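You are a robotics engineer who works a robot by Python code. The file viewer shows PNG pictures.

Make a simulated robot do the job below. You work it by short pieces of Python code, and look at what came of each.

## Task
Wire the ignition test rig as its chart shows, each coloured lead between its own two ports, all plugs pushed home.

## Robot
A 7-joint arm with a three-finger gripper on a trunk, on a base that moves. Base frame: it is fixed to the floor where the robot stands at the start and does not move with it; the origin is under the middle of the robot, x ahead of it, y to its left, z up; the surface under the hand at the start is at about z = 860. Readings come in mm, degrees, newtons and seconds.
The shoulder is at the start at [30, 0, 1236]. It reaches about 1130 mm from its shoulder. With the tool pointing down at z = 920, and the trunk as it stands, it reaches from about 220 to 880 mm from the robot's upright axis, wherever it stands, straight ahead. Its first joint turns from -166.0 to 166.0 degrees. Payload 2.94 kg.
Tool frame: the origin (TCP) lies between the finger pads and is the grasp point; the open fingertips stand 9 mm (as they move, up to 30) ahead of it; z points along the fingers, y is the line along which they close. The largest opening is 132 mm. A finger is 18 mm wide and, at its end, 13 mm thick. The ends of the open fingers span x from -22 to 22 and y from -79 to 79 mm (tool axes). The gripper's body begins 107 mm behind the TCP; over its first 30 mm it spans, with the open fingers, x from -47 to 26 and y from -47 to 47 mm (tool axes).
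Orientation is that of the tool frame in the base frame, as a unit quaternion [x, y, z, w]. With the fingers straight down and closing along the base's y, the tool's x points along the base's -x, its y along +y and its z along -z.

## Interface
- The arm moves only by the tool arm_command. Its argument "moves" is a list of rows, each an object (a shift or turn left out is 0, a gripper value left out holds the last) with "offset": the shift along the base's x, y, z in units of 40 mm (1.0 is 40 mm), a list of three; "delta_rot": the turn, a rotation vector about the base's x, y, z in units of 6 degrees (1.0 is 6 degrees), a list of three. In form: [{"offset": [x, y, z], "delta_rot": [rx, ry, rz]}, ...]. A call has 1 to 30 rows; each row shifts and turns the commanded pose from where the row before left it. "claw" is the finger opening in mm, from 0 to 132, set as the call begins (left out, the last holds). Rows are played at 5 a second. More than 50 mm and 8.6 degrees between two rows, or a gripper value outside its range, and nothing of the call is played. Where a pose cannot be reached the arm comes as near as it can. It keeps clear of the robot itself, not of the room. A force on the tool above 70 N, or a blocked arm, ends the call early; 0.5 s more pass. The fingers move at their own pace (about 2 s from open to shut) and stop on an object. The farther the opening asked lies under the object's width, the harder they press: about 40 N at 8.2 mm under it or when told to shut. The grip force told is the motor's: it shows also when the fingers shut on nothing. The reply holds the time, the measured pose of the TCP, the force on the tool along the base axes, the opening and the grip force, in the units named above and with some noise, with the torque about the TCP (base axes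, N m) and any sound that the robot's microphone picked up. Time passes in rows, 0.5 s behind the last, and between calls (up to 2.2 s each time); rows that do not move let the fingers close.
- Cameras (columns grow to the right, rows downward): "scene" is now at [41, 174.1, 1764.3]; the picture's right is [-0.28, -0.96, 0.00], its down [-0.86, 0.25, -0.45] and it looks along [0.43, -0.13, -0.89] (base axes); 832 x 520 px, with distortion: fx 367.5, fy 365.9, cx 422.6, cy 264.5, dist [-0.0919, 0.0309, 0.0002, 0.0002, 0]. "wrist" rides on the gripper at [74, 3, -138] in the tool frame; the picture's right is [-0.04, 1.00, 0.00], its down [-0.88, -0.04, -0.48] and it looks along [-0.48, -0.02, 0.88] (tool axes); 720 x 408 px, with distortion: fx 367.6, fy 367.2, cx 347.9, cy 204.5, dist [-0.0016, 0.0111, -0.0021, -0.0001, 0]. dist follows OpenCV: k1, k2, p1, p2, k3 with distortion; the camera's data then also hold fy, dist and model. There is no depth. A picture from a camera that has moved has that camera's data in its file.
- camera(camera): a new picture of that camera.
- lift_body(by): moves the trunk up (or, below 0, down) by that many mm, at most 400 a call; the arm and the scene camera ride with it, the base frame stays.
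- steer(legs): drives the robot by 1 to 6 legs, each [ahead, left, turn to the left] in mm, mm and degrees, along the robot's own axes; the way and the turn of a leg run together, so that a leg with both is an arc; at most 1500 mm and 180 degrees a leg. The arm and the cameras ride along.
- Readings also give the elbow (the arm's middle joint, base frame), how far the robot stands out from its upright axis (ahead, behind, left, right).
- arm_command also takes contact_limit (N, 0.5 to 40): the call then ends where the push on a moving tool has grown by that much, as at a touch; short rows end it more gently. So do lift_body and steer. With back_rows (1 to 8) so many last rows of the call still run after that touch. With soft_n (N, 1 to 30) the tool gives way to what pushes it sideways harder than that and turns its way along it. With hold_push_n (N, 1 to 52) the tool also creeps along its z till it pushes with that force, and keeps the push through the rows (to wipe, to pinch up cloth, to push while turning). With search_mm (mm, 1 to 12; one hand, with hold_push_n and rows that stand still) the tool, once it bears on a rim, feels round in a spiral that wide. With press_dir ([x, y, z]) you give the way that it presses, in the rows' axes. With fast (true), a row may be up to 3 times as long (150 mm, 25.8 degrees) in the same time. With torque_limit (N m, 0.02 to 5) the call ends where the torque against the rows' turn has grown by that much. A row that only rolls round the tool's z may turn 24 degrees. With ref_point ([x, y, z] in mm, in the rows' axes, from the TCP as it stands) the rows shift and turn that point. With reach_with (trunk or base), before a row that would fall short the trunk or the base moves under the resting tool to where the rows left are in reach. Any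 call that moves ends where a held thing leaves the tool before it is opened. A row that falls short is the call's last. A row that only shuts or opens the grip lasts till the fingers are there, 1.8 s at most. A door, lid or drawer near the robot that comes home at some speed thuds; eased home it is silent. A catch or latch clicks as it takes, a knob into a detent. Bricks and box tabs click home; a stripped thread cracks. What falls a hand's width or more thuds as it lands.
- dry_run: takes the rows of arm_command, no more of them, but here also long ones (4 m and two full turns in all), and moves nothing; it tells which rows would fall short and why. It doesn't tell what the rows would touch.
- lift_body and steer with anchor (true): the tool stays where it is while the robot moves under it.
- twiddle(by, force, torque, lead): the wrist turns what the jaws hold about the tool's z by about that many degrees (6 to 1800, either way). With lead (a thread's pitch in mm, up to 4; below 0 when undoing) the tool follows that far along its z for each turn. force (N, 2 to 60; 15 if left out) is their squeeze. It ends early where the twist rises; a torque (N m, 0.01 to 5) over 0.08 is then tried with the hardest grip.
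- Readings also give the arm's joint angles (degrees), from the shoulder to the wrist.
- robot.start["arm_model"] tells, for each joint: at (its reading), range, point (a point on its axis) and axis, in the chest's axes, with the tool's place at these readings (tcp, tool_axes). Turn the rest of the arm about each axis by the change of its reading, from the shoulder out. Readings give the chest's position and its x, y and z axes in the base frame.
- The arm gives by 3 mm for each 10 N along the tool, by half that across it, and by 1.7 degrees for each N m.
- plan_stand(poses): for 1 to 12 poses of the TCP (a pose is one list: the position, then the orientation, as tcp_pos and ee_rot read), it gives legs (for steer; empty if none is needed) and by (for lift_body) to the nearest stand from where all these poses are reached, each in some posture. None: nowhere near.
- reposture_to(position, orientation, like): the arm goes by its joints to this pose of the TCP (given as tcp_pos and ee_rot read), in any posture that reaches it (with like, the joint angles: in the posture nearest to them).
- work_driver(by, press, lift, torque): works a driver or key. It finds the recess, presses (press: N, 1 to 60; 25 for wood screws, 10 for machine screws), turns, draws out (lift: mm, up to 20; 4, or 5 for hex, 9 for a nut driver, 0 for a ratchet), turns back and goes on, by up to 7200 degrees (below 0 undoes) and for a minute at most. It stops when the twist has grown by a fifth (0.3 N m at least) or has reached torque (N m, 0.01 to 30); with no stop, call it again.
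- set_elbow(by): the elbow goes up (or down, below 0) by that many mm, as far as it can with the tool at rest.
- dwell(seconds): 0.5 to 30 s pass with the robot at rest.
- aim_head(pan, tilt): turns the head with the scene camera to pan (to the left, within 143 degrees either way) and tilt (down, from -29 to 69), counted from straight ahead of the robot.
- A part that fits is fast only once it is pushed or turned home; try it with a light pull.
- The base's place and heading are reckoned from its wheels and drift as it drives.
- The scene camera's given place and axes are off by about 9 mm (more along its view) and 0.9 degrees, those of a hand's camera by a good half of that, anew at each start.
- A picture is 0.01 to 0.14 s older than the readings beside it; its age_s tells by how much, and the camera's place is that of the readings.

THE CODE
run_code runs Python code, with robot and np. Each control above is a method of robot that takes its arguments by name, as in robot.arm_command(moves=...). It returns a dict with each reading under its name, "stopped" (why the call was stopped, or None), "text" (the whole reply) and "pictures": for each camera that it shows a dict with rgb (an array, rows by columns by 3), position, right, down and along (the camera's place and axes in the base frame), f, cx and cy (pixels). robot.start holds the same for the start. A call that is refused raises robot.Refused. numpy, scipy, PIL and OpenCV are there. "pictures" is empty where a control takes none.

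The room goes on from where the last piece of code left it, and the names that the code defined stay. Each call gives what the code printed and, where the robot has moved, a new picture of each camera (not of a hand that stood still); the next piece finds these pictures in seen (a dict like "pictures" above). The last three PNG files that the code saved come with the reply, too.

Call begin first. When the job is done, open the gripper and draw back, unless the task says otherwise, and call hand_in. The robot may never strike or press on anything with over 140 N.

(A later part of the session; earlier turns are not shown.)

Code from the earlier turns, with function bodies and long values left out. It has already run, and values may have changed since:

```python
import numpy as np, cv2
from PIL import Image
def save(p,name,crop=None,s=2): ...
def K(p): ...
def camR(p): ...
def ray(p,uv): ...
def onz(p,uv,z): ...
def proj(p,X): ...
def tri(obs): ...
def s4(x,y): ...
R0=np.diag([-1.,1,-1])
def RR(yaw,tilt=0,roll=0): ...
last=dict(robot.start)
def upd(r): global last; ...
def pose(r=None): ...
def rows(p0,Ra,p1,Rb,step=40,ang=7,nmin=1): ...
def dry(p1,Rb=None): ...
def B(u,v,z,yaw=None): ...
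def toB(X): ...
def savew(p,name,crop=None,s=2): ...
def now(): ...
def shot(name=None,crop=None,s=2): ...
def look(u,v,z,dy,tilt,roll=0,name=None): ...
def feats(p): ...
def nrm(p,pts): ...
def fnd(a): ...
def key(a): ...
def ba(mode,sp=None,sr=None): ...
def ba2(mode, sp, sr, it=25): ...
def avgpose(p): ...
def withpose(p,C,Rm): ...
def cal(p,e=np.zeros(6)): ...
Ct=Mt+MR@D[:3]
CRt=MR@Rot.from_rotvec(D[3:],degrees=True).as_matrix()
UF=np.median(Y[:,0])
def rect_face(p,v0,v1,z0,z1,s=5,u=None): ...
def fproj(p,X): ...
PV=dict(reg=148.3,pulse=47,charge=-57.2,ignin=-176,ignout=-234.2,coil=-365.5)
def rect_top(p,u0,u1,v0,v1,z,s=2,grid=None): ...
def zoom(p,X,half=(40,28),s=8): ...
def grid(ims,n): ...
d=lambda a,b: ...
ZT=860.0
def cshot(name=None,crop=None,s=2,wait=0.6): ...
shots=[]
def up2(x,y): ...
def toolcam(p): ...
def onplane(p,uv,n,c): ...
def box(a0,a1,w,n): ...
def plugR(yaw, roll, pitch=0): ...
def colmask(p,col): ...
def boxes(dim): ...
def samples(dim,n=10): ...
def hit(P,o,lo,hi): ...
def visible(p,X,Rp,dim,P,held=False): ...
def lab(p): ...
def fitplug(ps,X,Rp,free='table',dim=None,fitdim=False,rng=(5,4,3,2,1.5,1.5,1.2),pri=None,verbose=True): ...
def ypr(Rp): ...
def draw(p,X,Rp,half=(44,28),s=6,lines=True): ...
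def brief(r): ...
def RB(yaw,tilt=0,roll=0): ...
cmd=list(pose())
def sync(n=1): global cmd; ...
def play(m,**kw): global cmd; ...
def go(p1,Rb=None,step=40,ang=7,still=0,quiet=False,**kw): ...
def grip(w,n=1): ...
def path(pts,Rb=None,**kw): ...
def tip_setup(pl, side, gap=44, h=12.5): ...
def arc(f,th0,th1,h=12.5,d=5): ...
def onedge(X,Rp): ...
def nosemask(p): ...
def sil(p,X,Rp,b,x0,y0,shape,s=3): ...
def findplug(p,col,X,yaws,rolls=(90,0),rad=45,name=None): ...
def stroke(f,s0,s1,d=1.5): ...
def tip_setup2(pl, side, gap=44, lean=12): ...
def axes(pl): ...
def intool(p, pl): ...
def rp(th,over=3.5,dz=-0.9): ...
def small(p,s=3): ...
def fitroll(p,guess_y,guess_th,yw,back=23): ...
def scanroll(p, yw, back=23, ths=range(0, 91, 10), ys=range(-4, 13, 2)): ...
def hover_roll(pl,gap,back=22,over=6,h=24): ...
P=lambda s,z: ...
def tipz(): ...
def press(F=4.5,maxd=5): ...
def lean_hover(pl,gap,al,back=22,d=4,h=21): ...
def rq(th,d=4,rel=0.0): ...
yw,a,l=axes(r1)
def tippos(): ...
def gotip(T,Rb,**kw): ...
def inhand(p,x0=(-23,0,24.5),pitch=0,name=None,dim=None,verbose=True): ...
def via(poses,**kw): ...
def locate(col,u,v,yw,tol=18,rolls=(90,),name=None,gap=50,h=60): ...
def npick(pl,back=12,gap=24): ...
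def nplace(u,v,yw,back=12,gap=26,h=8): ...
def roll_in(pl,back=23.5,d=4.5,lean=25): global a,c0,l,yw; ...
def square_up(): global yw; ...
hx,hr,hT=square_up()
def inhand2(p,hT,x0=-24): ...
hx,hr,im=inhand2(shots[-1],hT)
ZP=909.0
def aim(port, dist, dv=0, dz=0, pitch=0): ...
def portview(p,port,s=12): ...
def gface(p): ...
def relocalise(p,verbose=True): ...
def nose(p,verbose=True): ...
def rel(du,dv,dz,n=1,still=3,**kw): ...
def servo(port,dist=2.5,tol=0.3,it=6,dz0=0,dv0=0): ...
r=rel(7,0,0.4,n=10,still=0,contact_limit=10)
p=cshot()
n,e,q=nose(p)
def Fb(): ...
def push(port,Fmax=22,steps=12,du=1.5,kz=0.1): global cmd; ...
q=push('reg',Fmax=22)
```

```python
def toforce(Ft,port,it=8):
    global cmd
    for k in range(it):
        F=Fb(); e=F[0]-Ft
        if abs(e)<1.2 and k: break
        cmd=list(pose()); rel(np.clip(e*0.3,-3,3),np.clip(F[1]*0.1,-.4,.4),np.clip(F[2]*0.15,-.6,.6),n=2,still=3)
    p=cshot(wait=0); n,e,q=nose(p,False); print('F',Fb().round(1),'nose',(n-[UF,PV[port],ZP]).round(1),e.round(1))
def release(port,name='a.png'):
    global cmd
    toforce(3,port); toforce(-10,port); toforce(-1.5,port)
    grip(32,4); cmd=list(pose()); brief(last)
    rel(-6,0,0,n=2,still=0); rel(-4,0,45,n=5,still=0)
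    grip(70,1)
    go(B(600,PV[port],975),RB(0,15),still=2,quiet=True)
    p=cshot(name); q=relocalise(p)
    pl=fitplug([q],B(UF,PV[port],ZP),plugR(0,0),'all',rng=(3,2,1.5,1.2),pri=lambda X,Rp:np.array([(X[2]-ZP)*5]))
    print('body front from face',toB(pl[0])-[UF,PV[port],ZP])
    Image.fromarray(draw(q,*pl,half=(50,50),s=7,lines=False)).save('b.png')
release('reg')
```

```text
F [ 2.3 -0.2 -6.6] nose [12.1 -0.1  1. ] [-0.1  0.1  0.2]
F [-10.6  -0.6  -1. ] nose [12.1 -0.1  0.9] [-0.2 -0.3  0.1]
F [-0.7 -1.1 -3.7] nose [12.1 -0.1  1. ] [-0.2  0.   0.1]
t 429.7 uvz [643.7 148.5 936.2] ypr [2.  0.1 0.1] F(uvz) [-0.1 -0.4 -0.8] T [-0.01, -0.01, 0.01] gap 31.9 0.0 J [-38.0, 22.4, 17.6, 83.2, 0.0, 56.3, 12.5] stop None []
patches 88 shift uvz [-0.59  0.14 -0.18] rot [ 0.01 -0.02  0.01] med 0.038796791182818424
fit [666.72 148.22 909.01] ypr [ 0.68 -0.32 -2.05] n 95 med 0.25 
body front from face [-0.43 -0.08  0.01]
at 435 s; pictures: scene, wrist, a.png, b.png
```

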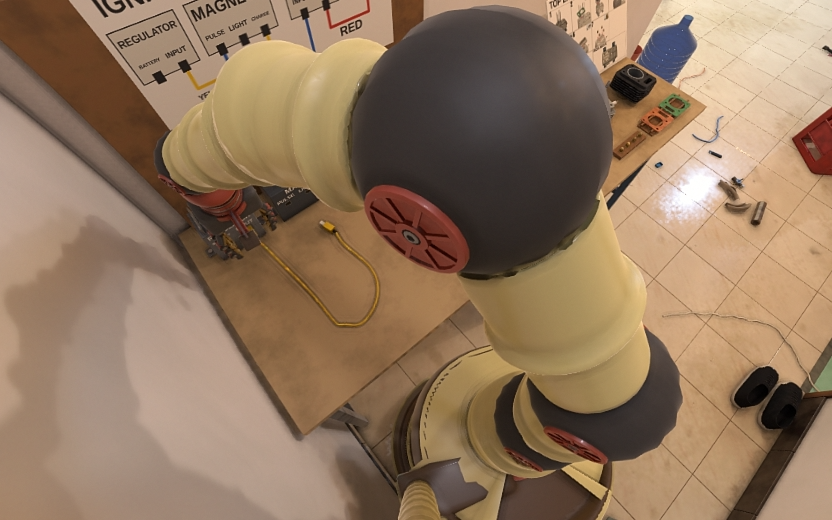

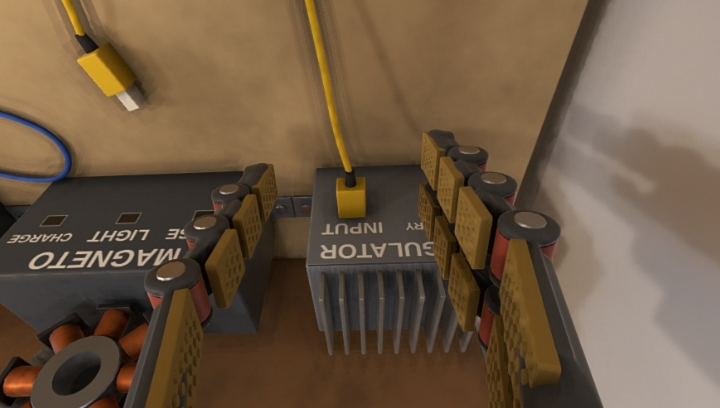

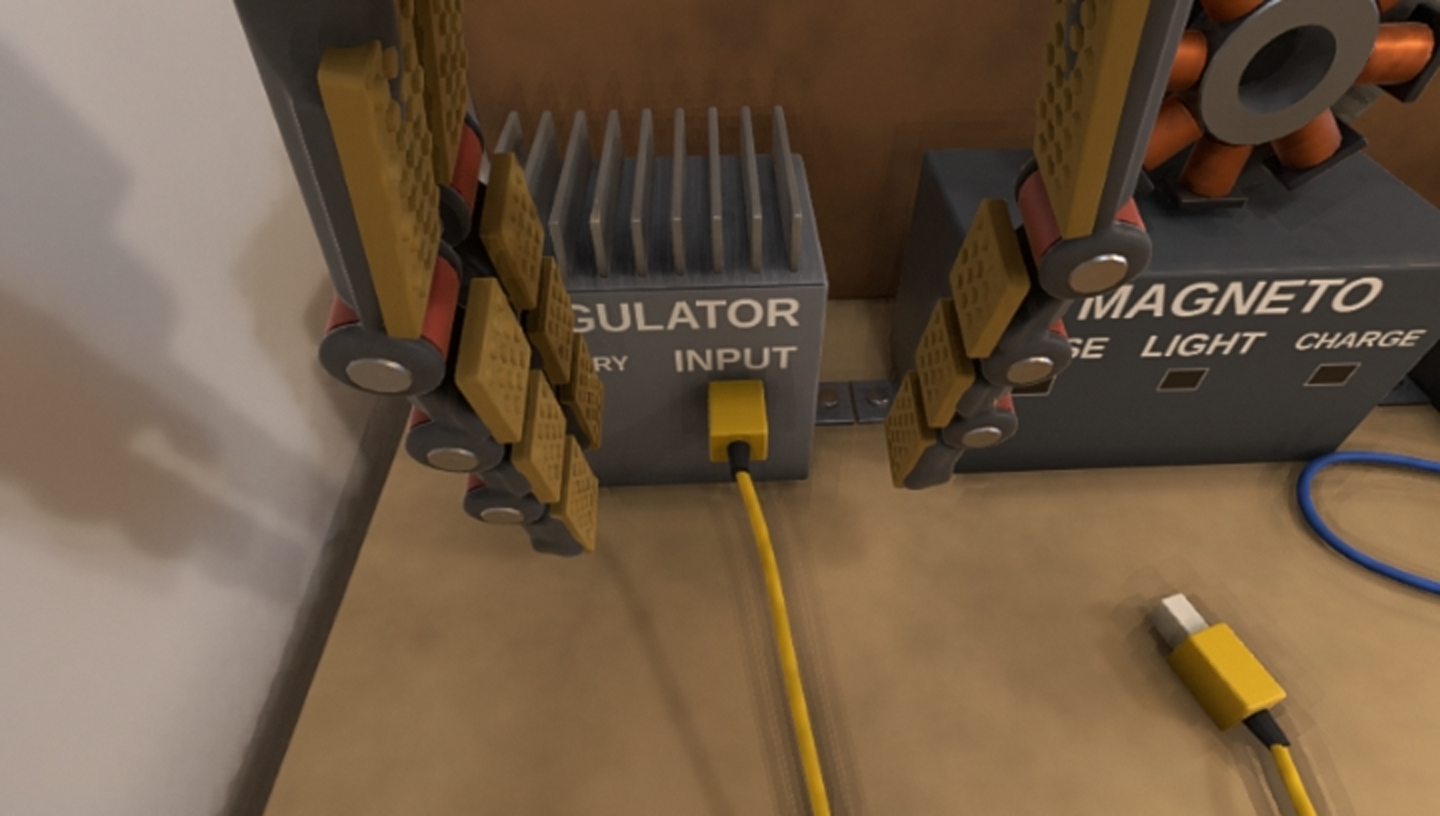

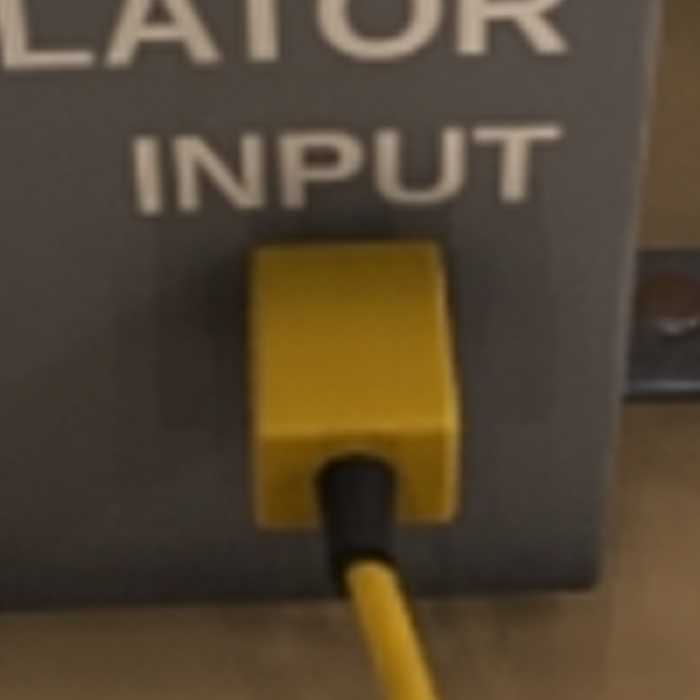

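```python
p=shots[-1]
print(toB(onz(p,up2(1200,640),870)),toB(onz(p,up2(1265,715),868)))
go(B(570,10,975),RB(10),quiet=True)
y2=locate('yel',592,7,20,tol=25,name='a.png')
npick(y2)
nplace(570,-25,0)
y2=locate('yel',570,-25,0,tol=25,name='b.png')
```

```text
[592.34   7.13 870.  ] [569.96  -1.97 868.  ]
[(-328, 90)]
fit [592.91   7.55 868.6 ] ypr [15.9 -0.  90. ] n 115 med 0.1 
t 444.8 uvz [582.3   4.8 891.3] ypr [15.8 -0.2 -0.2] F(uvz) [ 0.3 -0.2  0.2] T [-0.01, 0.02, 0.01] gap 14.1 19.9 J [-25.3, 13.5, 24.0, 96.2, -0.2, 46.1, -14.0] stop None []
t 447.8 uvz [558.  -24.6 890.9] ypr [ 0. -0.  0.] F(uvz) [-0.1 -1.8  2.3] T [-0.06, -0.05, 0.01] gap 14.1 20.1 J [-22.1, 10.5, 25.0, 99.6, 0.1, 44.6, -1.5] stop None []
[(-336, 90)]
fit [570.15 -23.4  868.6 ] ypr [ 0.98 -0.   90.  ] n 133 med 0.16
at 453 s; pictures: scene, wrist, a.png, b.png
```

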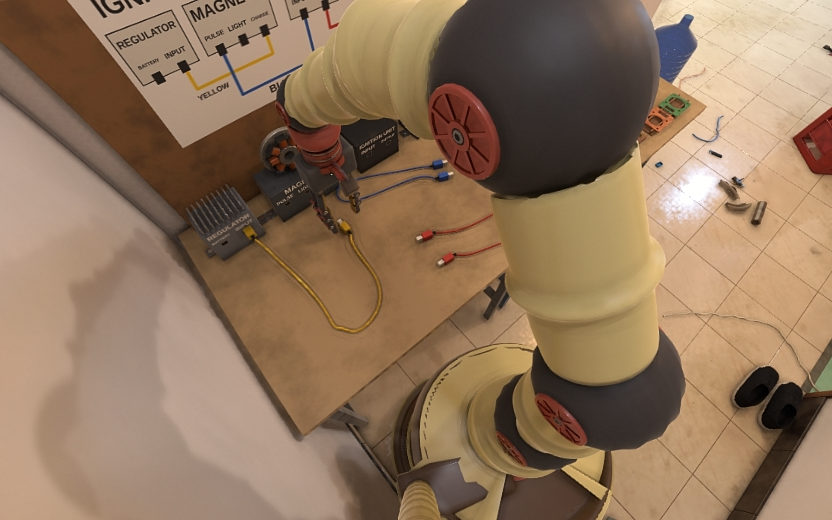

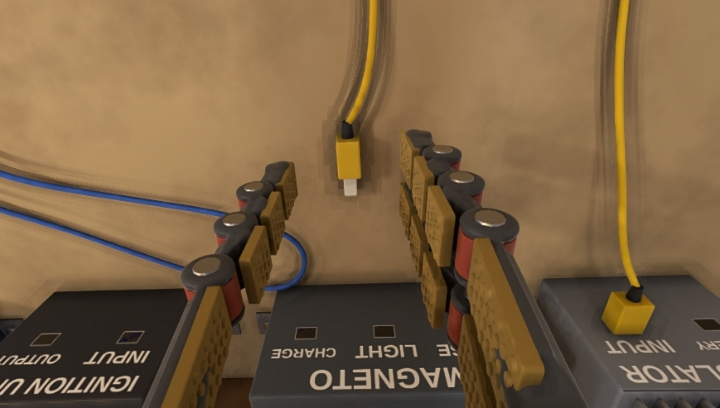

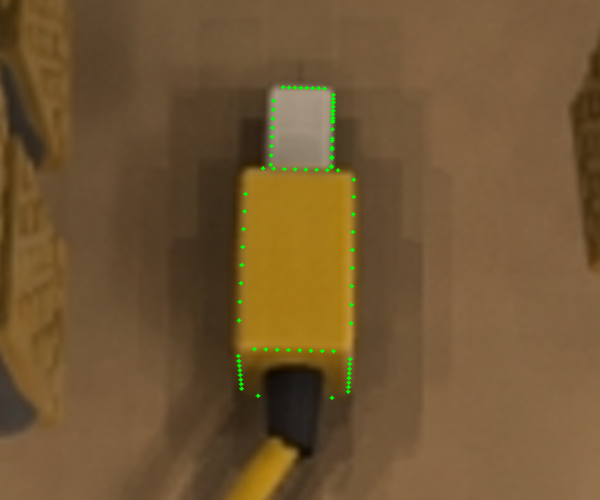

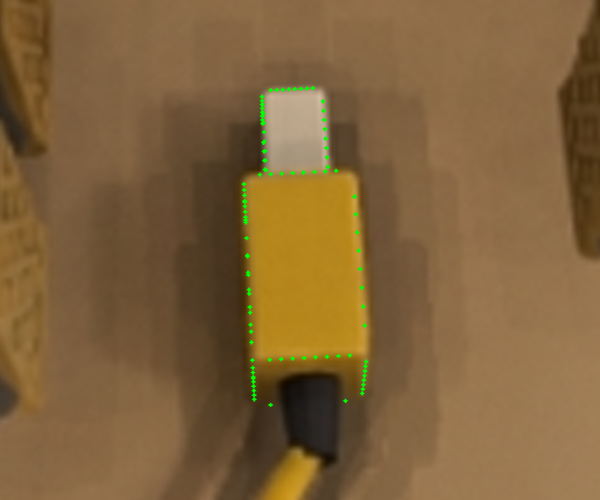

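```python
roll_in(y2,back=24.5)
```

```text
fit [568.58 -23.41 868.6 ] ypr [ 1.27 -0.   90.  ] n 122 med 0.09 
corr [-1.17 -1.03  0.  ] edge h 20.309302651525968
t 463.4 uvz [546.5 -44.6 899. ] ypr [ 0.9 -0.  25.1] F(uvz) [-0.7 -0.2  3.6] T [0.1, 0.01, 0.03] gap 20.5 0.1 J [-7.7, 12.4, 26.3, 97.8, 30.0, 54.9, -36.6] stop None []
27 [ 0.3 -0.2  1.7] 20.5
35 [-1.4  1.6  3.9] 20.5
41 [1.1 1.7 3.6] 20.6
47 [ 0.2 -0.   0.1] 20.3
53 [-0.1  0.2  0. ] 20.3
at 471 s; pictures: scene, wrist, a.png
```

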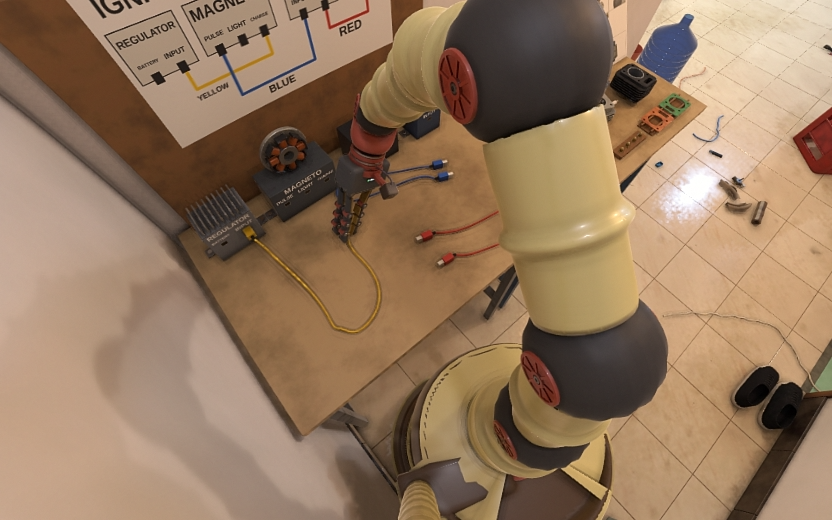

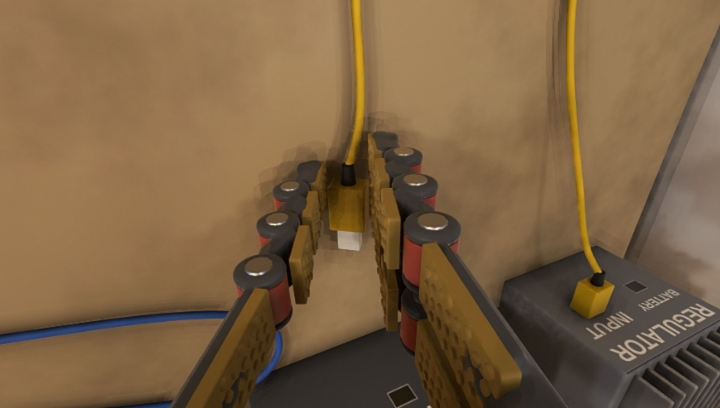

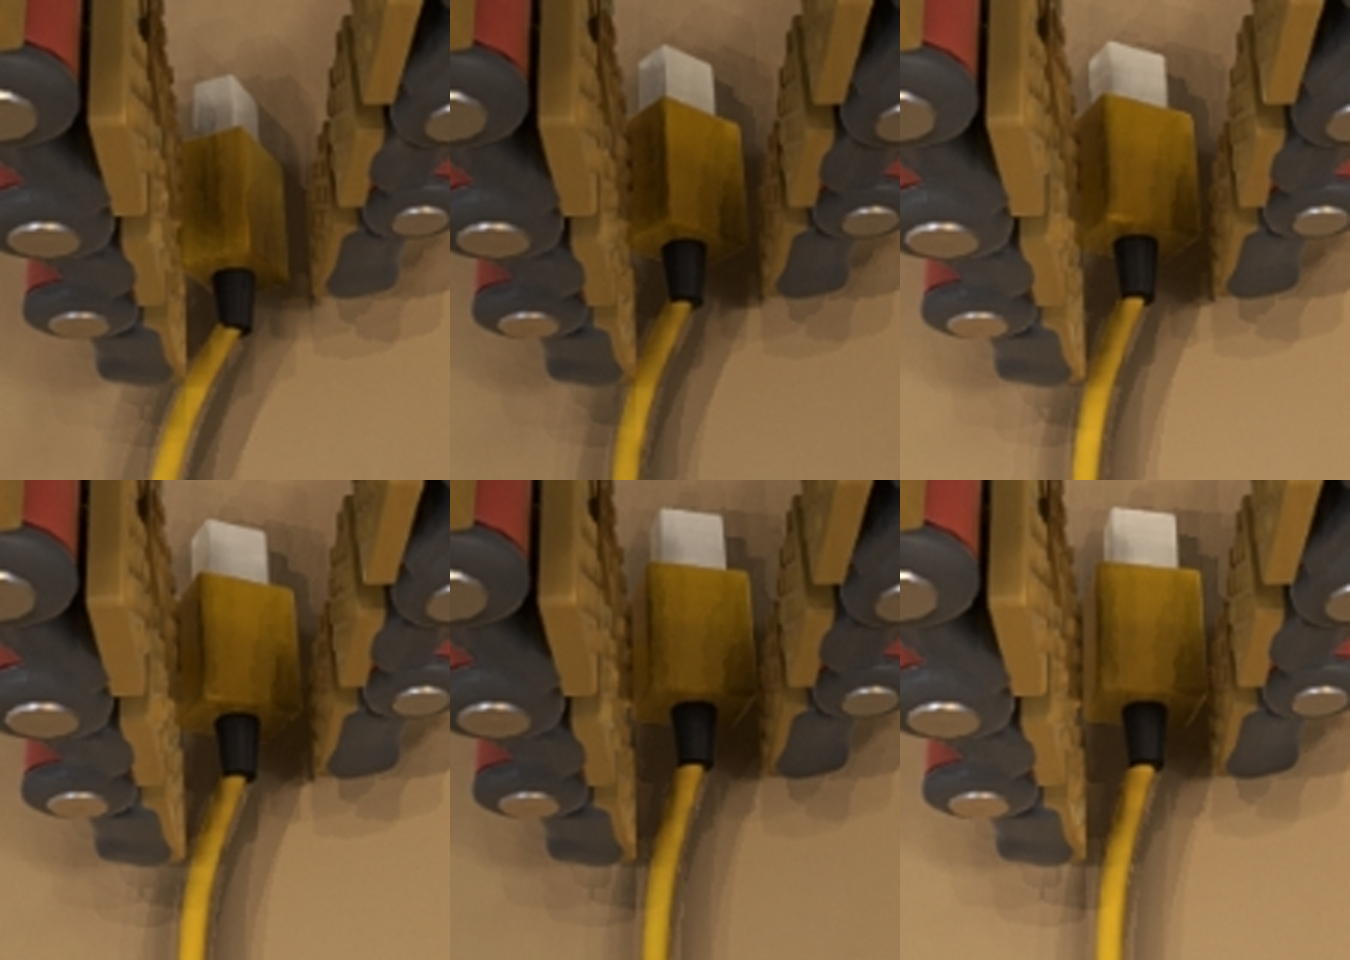

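```python
def tcp_of(q):
    Rt=camR(q)@CRt.T; return q['position']-Rt@Ct,Rt
cand=[s for s in shots if abs(s['gap']-17.9)<.15 and s['tcp'][2]<895]
for s in cand: print('first plug: hT',tcp_of(relocalise(s))[0][2]-ZT-7)
def square_up():
    global yw,hx,hr,hT,pitch0
    grip(15.5,4); brief(last); ims=[small(cshot(wait=0))]
    go(cmd[0]+[0,0,4],step=2,quiet=True)
    T=tippos(); T[2]=ZT+11; gotip(T,RB(yw),ang=3,still=1,quiet=True)
    for h in (4,2,0.5,-0.5,-1.5):
        T[2]=ZT+h; gotip(T,RB(yw),step=1,still=3,quiet=True); print(h,toB(last['mean force']).round(1),last['finger_gap'],last['finger_force'])
        if last['mean force'][2]>6 and last['finger_gap']<18.7: break
    ims.append(small(cshot(wait=0)))
    grip(9,4); brief(last)
    p=cshot(); ims.append(small(p)); t,Rt=tcp_of(relocalise(p)); hT=t[2]-ZT-7
    print('plug axis below TCP',hT,'raw',tcp_of(p)[0][2]-ZT-7,ypr(Rt@R0))
    go(cmd[0]+[0,0,30],step=4,still=1,quiet=True)
    p=cshot(); hx,hr,im=inhand2(p,hT,-24.5)
    Image.fromarray(grid(ims,3)).save('a.png'); Image.fromarray(im).save('b.png'); brief(last)
square_up()
```

```text
patches 2 shift uvz [0.04 0.04 0.04] rot [ 0.01 -0.01  0.01] med 0.022411670897525937
first plug: hT 24.71631021001656
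t 472.9 uvz [544.2 -28.1 893.8] ypr [ 0.8 -0.3 25. ] F(uvz) [0.1 0.2 0.1] T [0.0, 0.02, 0.01] gap 19.2 11.9 J [-9.4, 12.0, 26.7, 98.5, 30.4, 53.7, -35.5] stop None []
4 [0.2 0.7 0.5] 18.2 9.3
2 [-0.6 -0.6  3.2] 18.2 8.5
0.5 [-1.1 -1.   5.5] 18.2 8.8
-0.5 [-0.7 -1.   5.8] 18.2 9.1
-1.5 [-0.8  0.9  8. ] 18.2 8.2
t 484.1 uvz [544.1 -15.6 891.3] ypr [ 1.3  0.4 -0.2] F(uvz) [-2.  -0.4  8.8] T [0.02, 0.03, -0.03] gap 18.2 40.2 J [-23.2, 8.8, 25.6, 101.7, -0.2, 43.3, -1.5] stop None []
too few patches
plug axis below TCP 24.698331811192816 raw 24.698331811192816 [ 1.35  0.4  -0.21]
in hand [-26.41  -0.07  24.7 ] nose tip [-39.51  -0.25  24.7 ] ypr [-0.8  0.   0. ]
t 487.3 uvz [543.3 -14.8 916.6] ypr [ 1.5  0.2 -0. ] F(uvz) [-0.5  0.  -0.6] T [0.01, -0.01, 0.01] gap 18.2 39.8 J [-23.1, 7.0, 24.2, 101.7, -0.1, 46.5, -1.6] stop None []
at 487 s; pictures: scene, wrist, a.png, b.png
```

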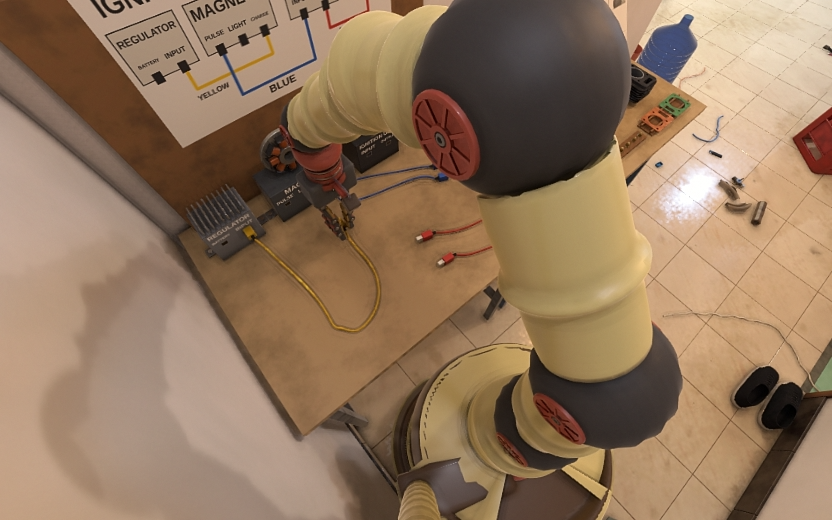

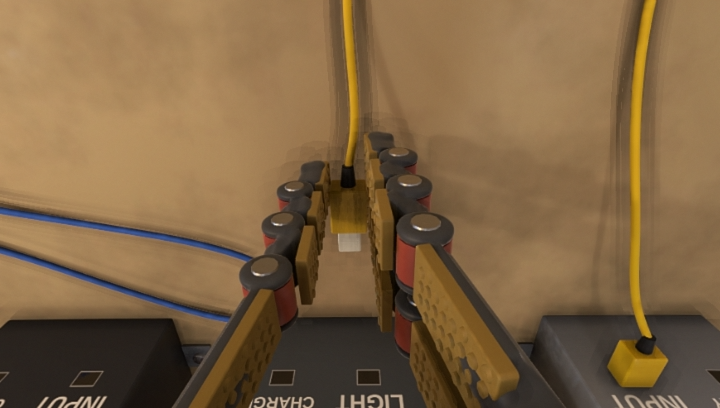

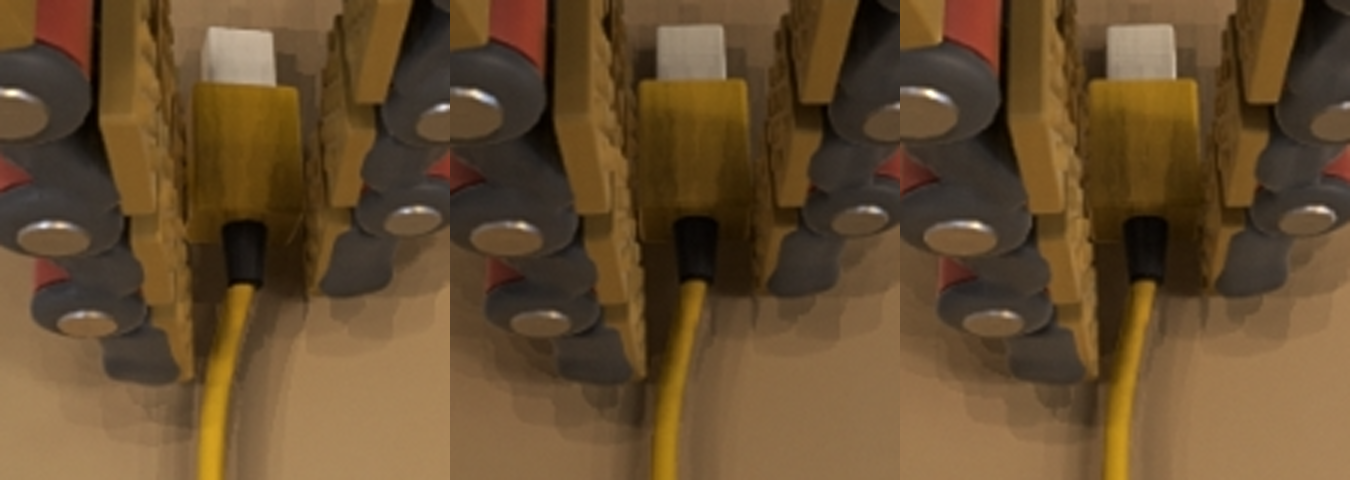

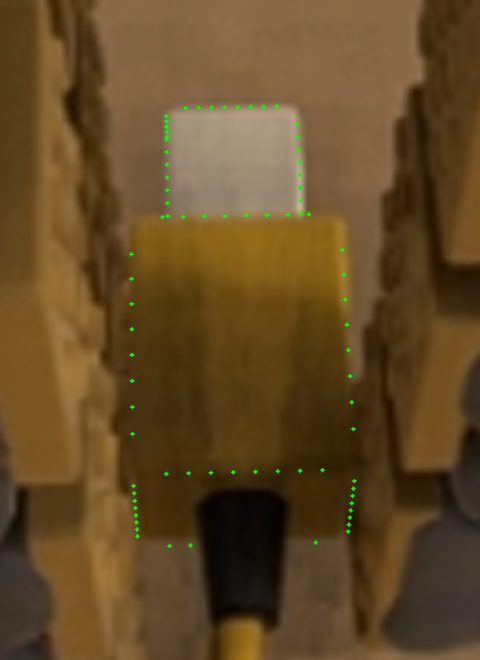

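```python
def approach(port,dz0=0.6):
    P_,R_=aim(port,40); go(P_,R_,step=10,ang=4,quiet=True)
    P_,R_=aim(port,9,dz=dz0); go(P_,R_,step=8,still=2)
    p=cshot('b.png')
    q=servo(port,dz0=dz0); ims=[portview(q,port)]
    r=rel(6,0,0,n=10,still=0,contact_limit=4)
    p=cshot(); brief(last); n,e,q=nose(p); print('nose off',n-[UF,PV[port],ZP],e)
    ims.append(portview(q,port)); Image.fromarray(grid(ims,2)).save('a.png')
approach('charge')
```

```text
t 490.7 uvz [617.6 -57.  934.7] ypr [ 0.7  0.2 -0.2] F(uvz) [-0.1 -0.  -0.1] T [0.02, 0.01, 0.01] gap 18.2 40.5 J [-19.1, 16.0, 20.6, 89.9, 0.0, 53.1, -5.1] stop None []
off [-6.88  0.9  -0.13] ypr [-0.02  0.34 -0.  ]
off [0.38 0.07 0.29] ypr [-0.03  0.28 -0.04]
!! err 2.8 0.1 stopped in row 8: the force on the tool changed by as much as was asked; the commanded pose now lies on the row's line, as far along as the tool got []
t 495.9 uvz [627.3 -59.  933.4] ypr [ 1. -0.  0.] F(uvz) [-0.9  1.5  0.4] T [0.03, 0.01, 0.04] gap 18.2 40.0 J [-19.0, 17.5, 20.2, 88.1, 0.1, 53.9, -5.5] stop None []
patches 69 shift uvz [ 0.09  0.4  -0.66] rot [ 0.17 -0.23 -0.04] med 0.08160900899723346
nose off [ 0.7  -0.96 -0.2 ] [0.14 0.26 0.07]
at 496 s; pictures: scene, wrist, b.png, a.png
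```

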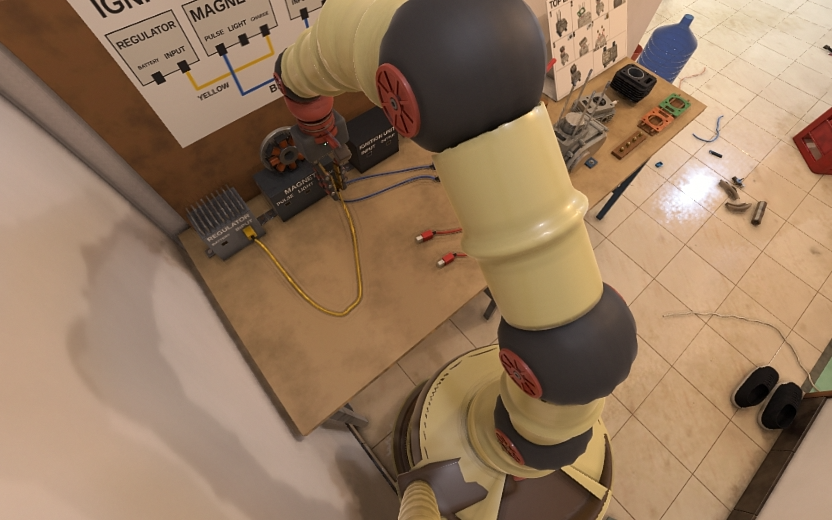

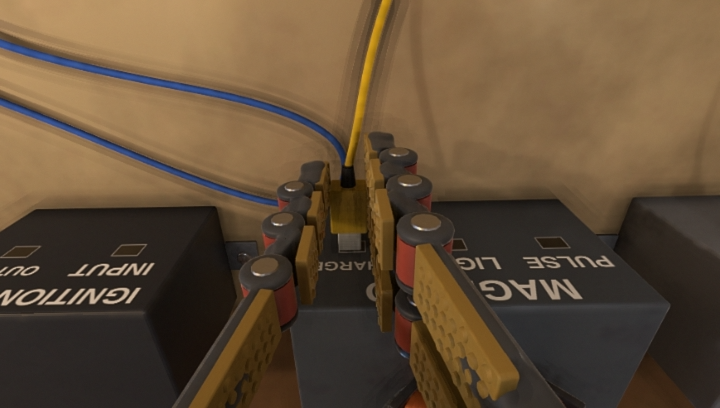

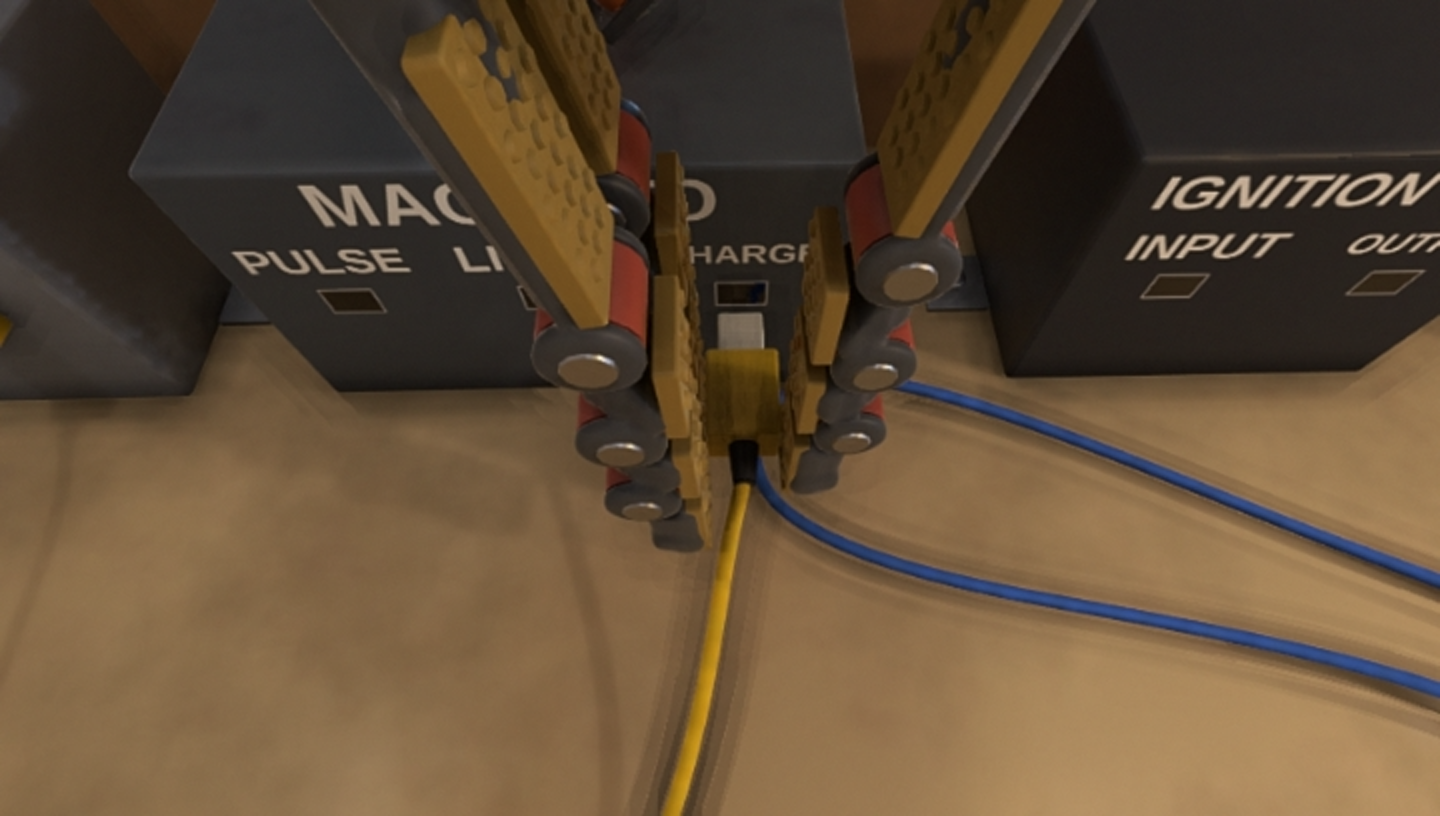

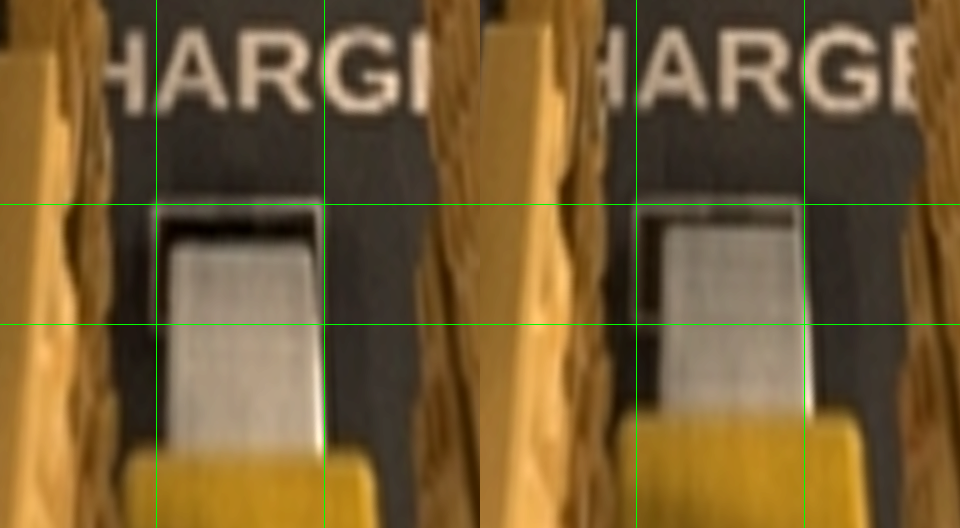

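```python
cmd=list(pose()); rel(0,1.1,0.7,n=2); p=cshot(wait=0); n,e,q=nose(p,False); print(Fb(),n-[UF,PV['charge'],ZP])
def push(port,Fmax=20,steps=20,du=1.5,kz=0.12):
    global cmd
    snap=False; prev=None
    for k in range(steps):
        F=Fb(); dv=np.clip(F[1]*0.12,-.5,.5)*(abs(F[1])>0.8); dz=np.clip(F[2]*kz,-.7,.7)*(abs(F[2])>0.8)
        cmd=list(pose()); r=rel(du,dv,dz,n=2,still=3); snap|='heard' in r['text']
        p=cshot(wait=0); n,e,q=nose(p,False); o=n-[UF,PV[port],ZP]
        print('F',Fb().round(1),'T',last['torque'],'nose',o.round(1),e.round(1))
        if Fb()[0]<-Fmax or r['bad']: break
        if o[0]<3 and Fb()[0]<-7: print('blocked at mouth'); break
    print('snap',snap)
    Image.fromarray(portview(q,port)).save('a.png')
push('charge')
```

```text
[-0.32 -0.32 -0.53] [1.19 0.09 0.76]
F [-1.6  0.3 -0.5] T [-0.02, 0.1, 0.03] nose [2.3 0.4 0.7] [0.1 0.1 0. ]
F [-3.1 -0.2  0.1] T [-0.01, 0.01, -0.03] nose [3.1 0.5 0.7] [ 0.  0. -0.]
F [-3.2  0.3  0.2] T [-0.06, 0.07, 0.03] nose [5.3 0.4 0.7] [0.1 0.1 0. ]
F [-3.5 -1.2 -0.2] T [-0.08, 0.11, -0.06] nose [6.1 0.5 0.7] [-0.  -0.1 -0. ]
F [-6.2  0.3  1.7] T [-0.05, 0.13, 0.01] nose [7.  0.5 0.7] [ 0.1 -0.   0. ]
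F [-8.8  0.5  0.7] T [-0.07, 0.21, -0.01] nose [7.8 0.4 0.7] [ 0.1 -0.2  0. ]
F [-10.   -0.1   1.2] T [-0.08, 0.16, 0.03] nose [8.2 0.4 0.7] [ 0.1 -0.3  0. ]
F [-10.    1.6   1.9] T [-0.01, 0.15, 0.03] nose [10.7  0.1  0.7] [ 0.2 -0.1  0.1]
SOUND heard: snap
F [-8.5  0.1  1.2] T [-0.09, 0.19, -0.02] nose [12.5  0.2  0.7] [ 0.  -0.2 -0. ]
F [-12.6  -1.2   2. ] T [-0.09, 0.16, -0.01] nose [12.6  0.2  0.6] [ 0.  -0.4 -0.1]
F [-15.   -0.4   1.1] T [-0.09, 0.23, 0.02] nose [12.7  0.2  0.6] [ 0.1 -0.6 -0.1]
F [-18.6  -0.7   1.2] T [-0.14, 0.25, 0.06] nose [12.7  0.2  0.6] [ 0.1 -0.8 -0. ]
F [-24.    0.6   1. ] T [-0.18, 0.43, 0.03] nose [12.7  0.2  0.4] [ 0.1 -1.2 -0. ]
snap True
at 511 s; pictures: scene, wrist, a.png
```

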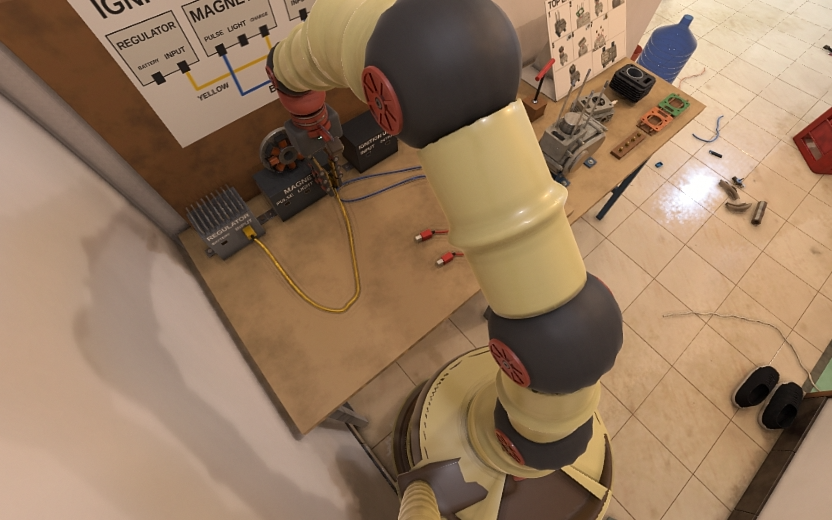

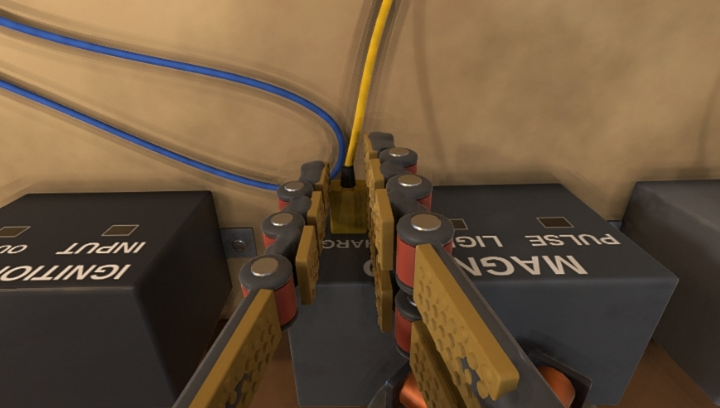

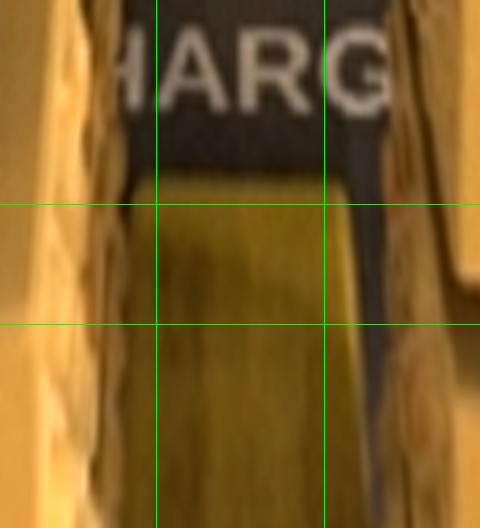

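```python
release('charge')
grip(132,1)
go(B(470,-120,1150),RB(0,-8),still=2); p=cshot('c.png')
```

```text
F [ 2.3  1.4 -2.5] nose [12.7  0.2  0.6] [0.2 0.2 0. ]
F [-9.1 -0.7  1.8] nose [12.7  0.2  0.5] [ 0.1 -0.3 -0. ]
F [-0.3 -1.7 -0.8] nose [12.7  0.2  0.5] [ 0.   0.  -0.1]
t 525.8 uvz [639.7 -57.4 934.7] ypr [0.7 0.2 0.3] F(uvz) [ 0.  -0.4 -0.2] T [-0.01, -0.03, -0.01] gap 31.8 0.1 J [-19.1, 18.9, 19.7, 86.2, 0.3, 54.7, -5.4] stop None []
patches 93 shift uvz [ 0.87 -0.86 -1.22] rot [ 0.15 -0.03  0.04] med 0.0772736888869332
fit [667.29 -57.15 909.01] ypr [-1.16  2.28  0.95] n 91 med 0.07 
body front from face [0.14 0.05 0.01]
t 534.6 uvz [ 467.8 -119.6 1151.2] ypr [-0.1 -8.2 -0.1] F(uvz) [-0.7 -0.3  0.6] T [-0.02, 0.01, -0.04] gap 132.1 0.1 J [-10.8, -1.4, 12.0, 94.4, -1.9, 82.8, -12.2] stop None []
at 535 s; pictures: scene, wrist, a.png, b.png, c.png
```

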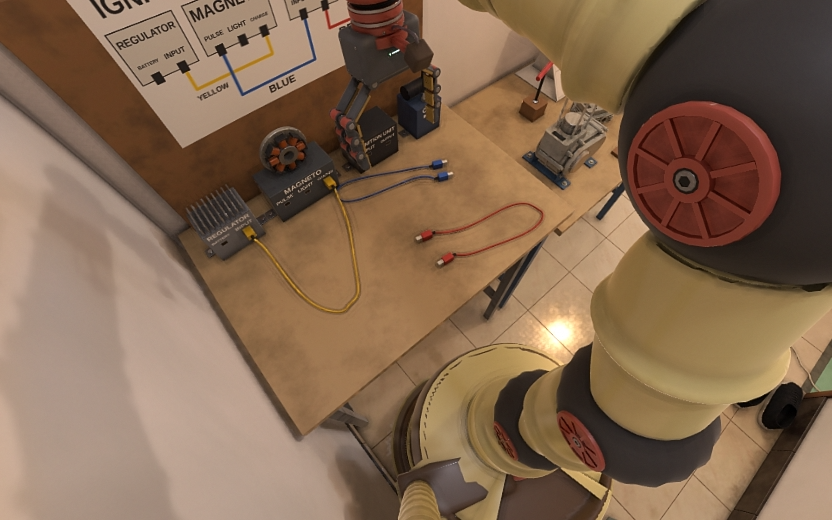

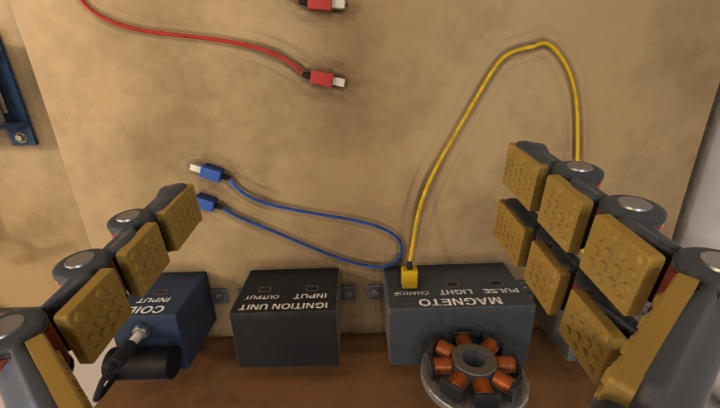

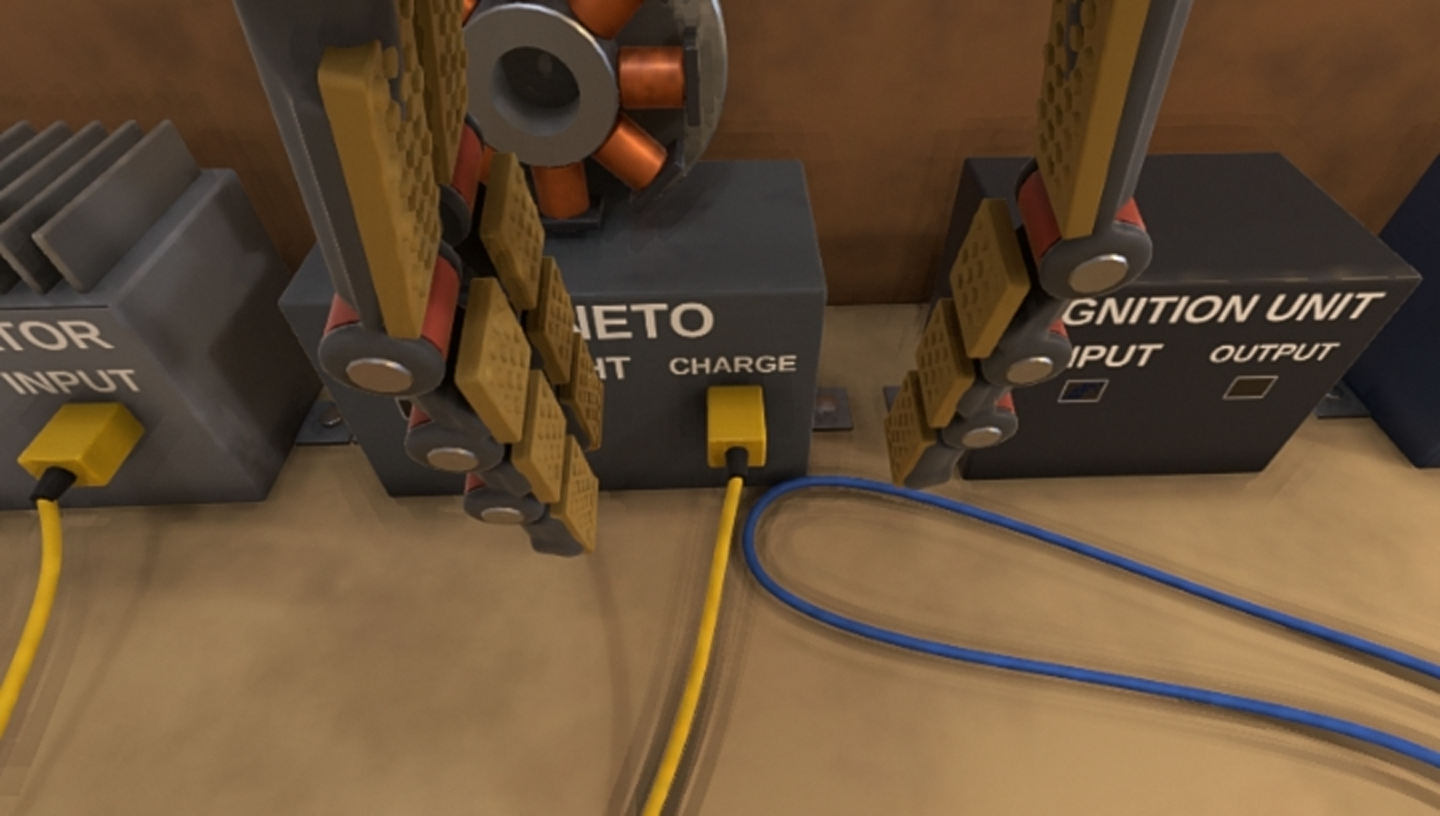

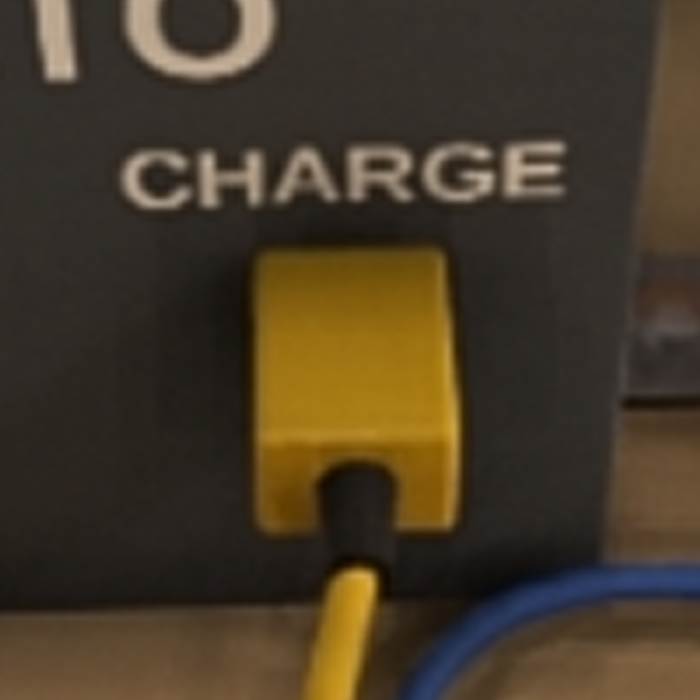

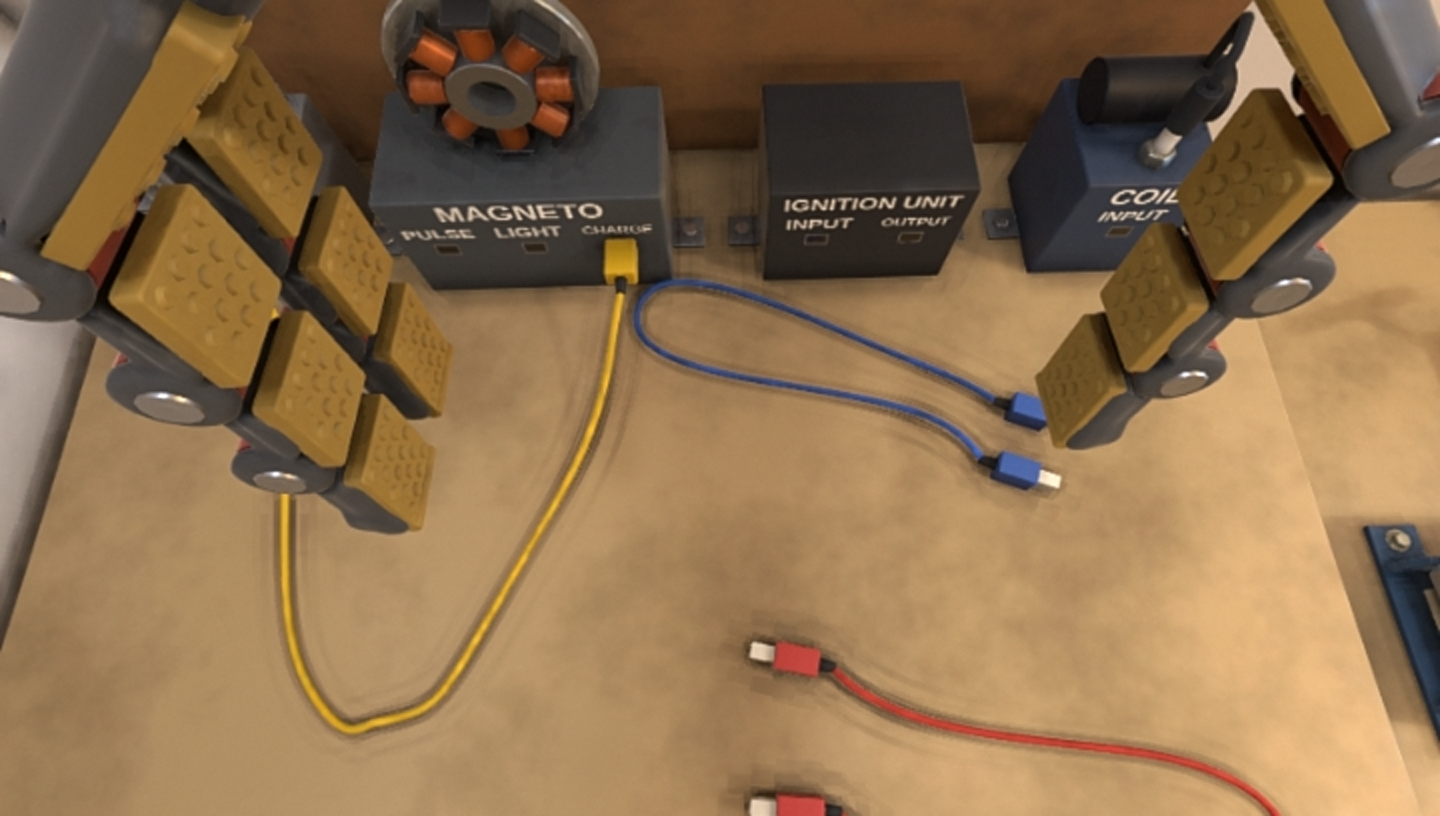

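```python
go(B(400,-150,1120),RB(0,-15),still=2,quiet=True); p=cshot()
Image.fromarray(rect_top(p,230,700,-480,100,866,2.4,50)).save('a.png')
```

```text
at 537 s; pictures: scene, wrist, a.png
```

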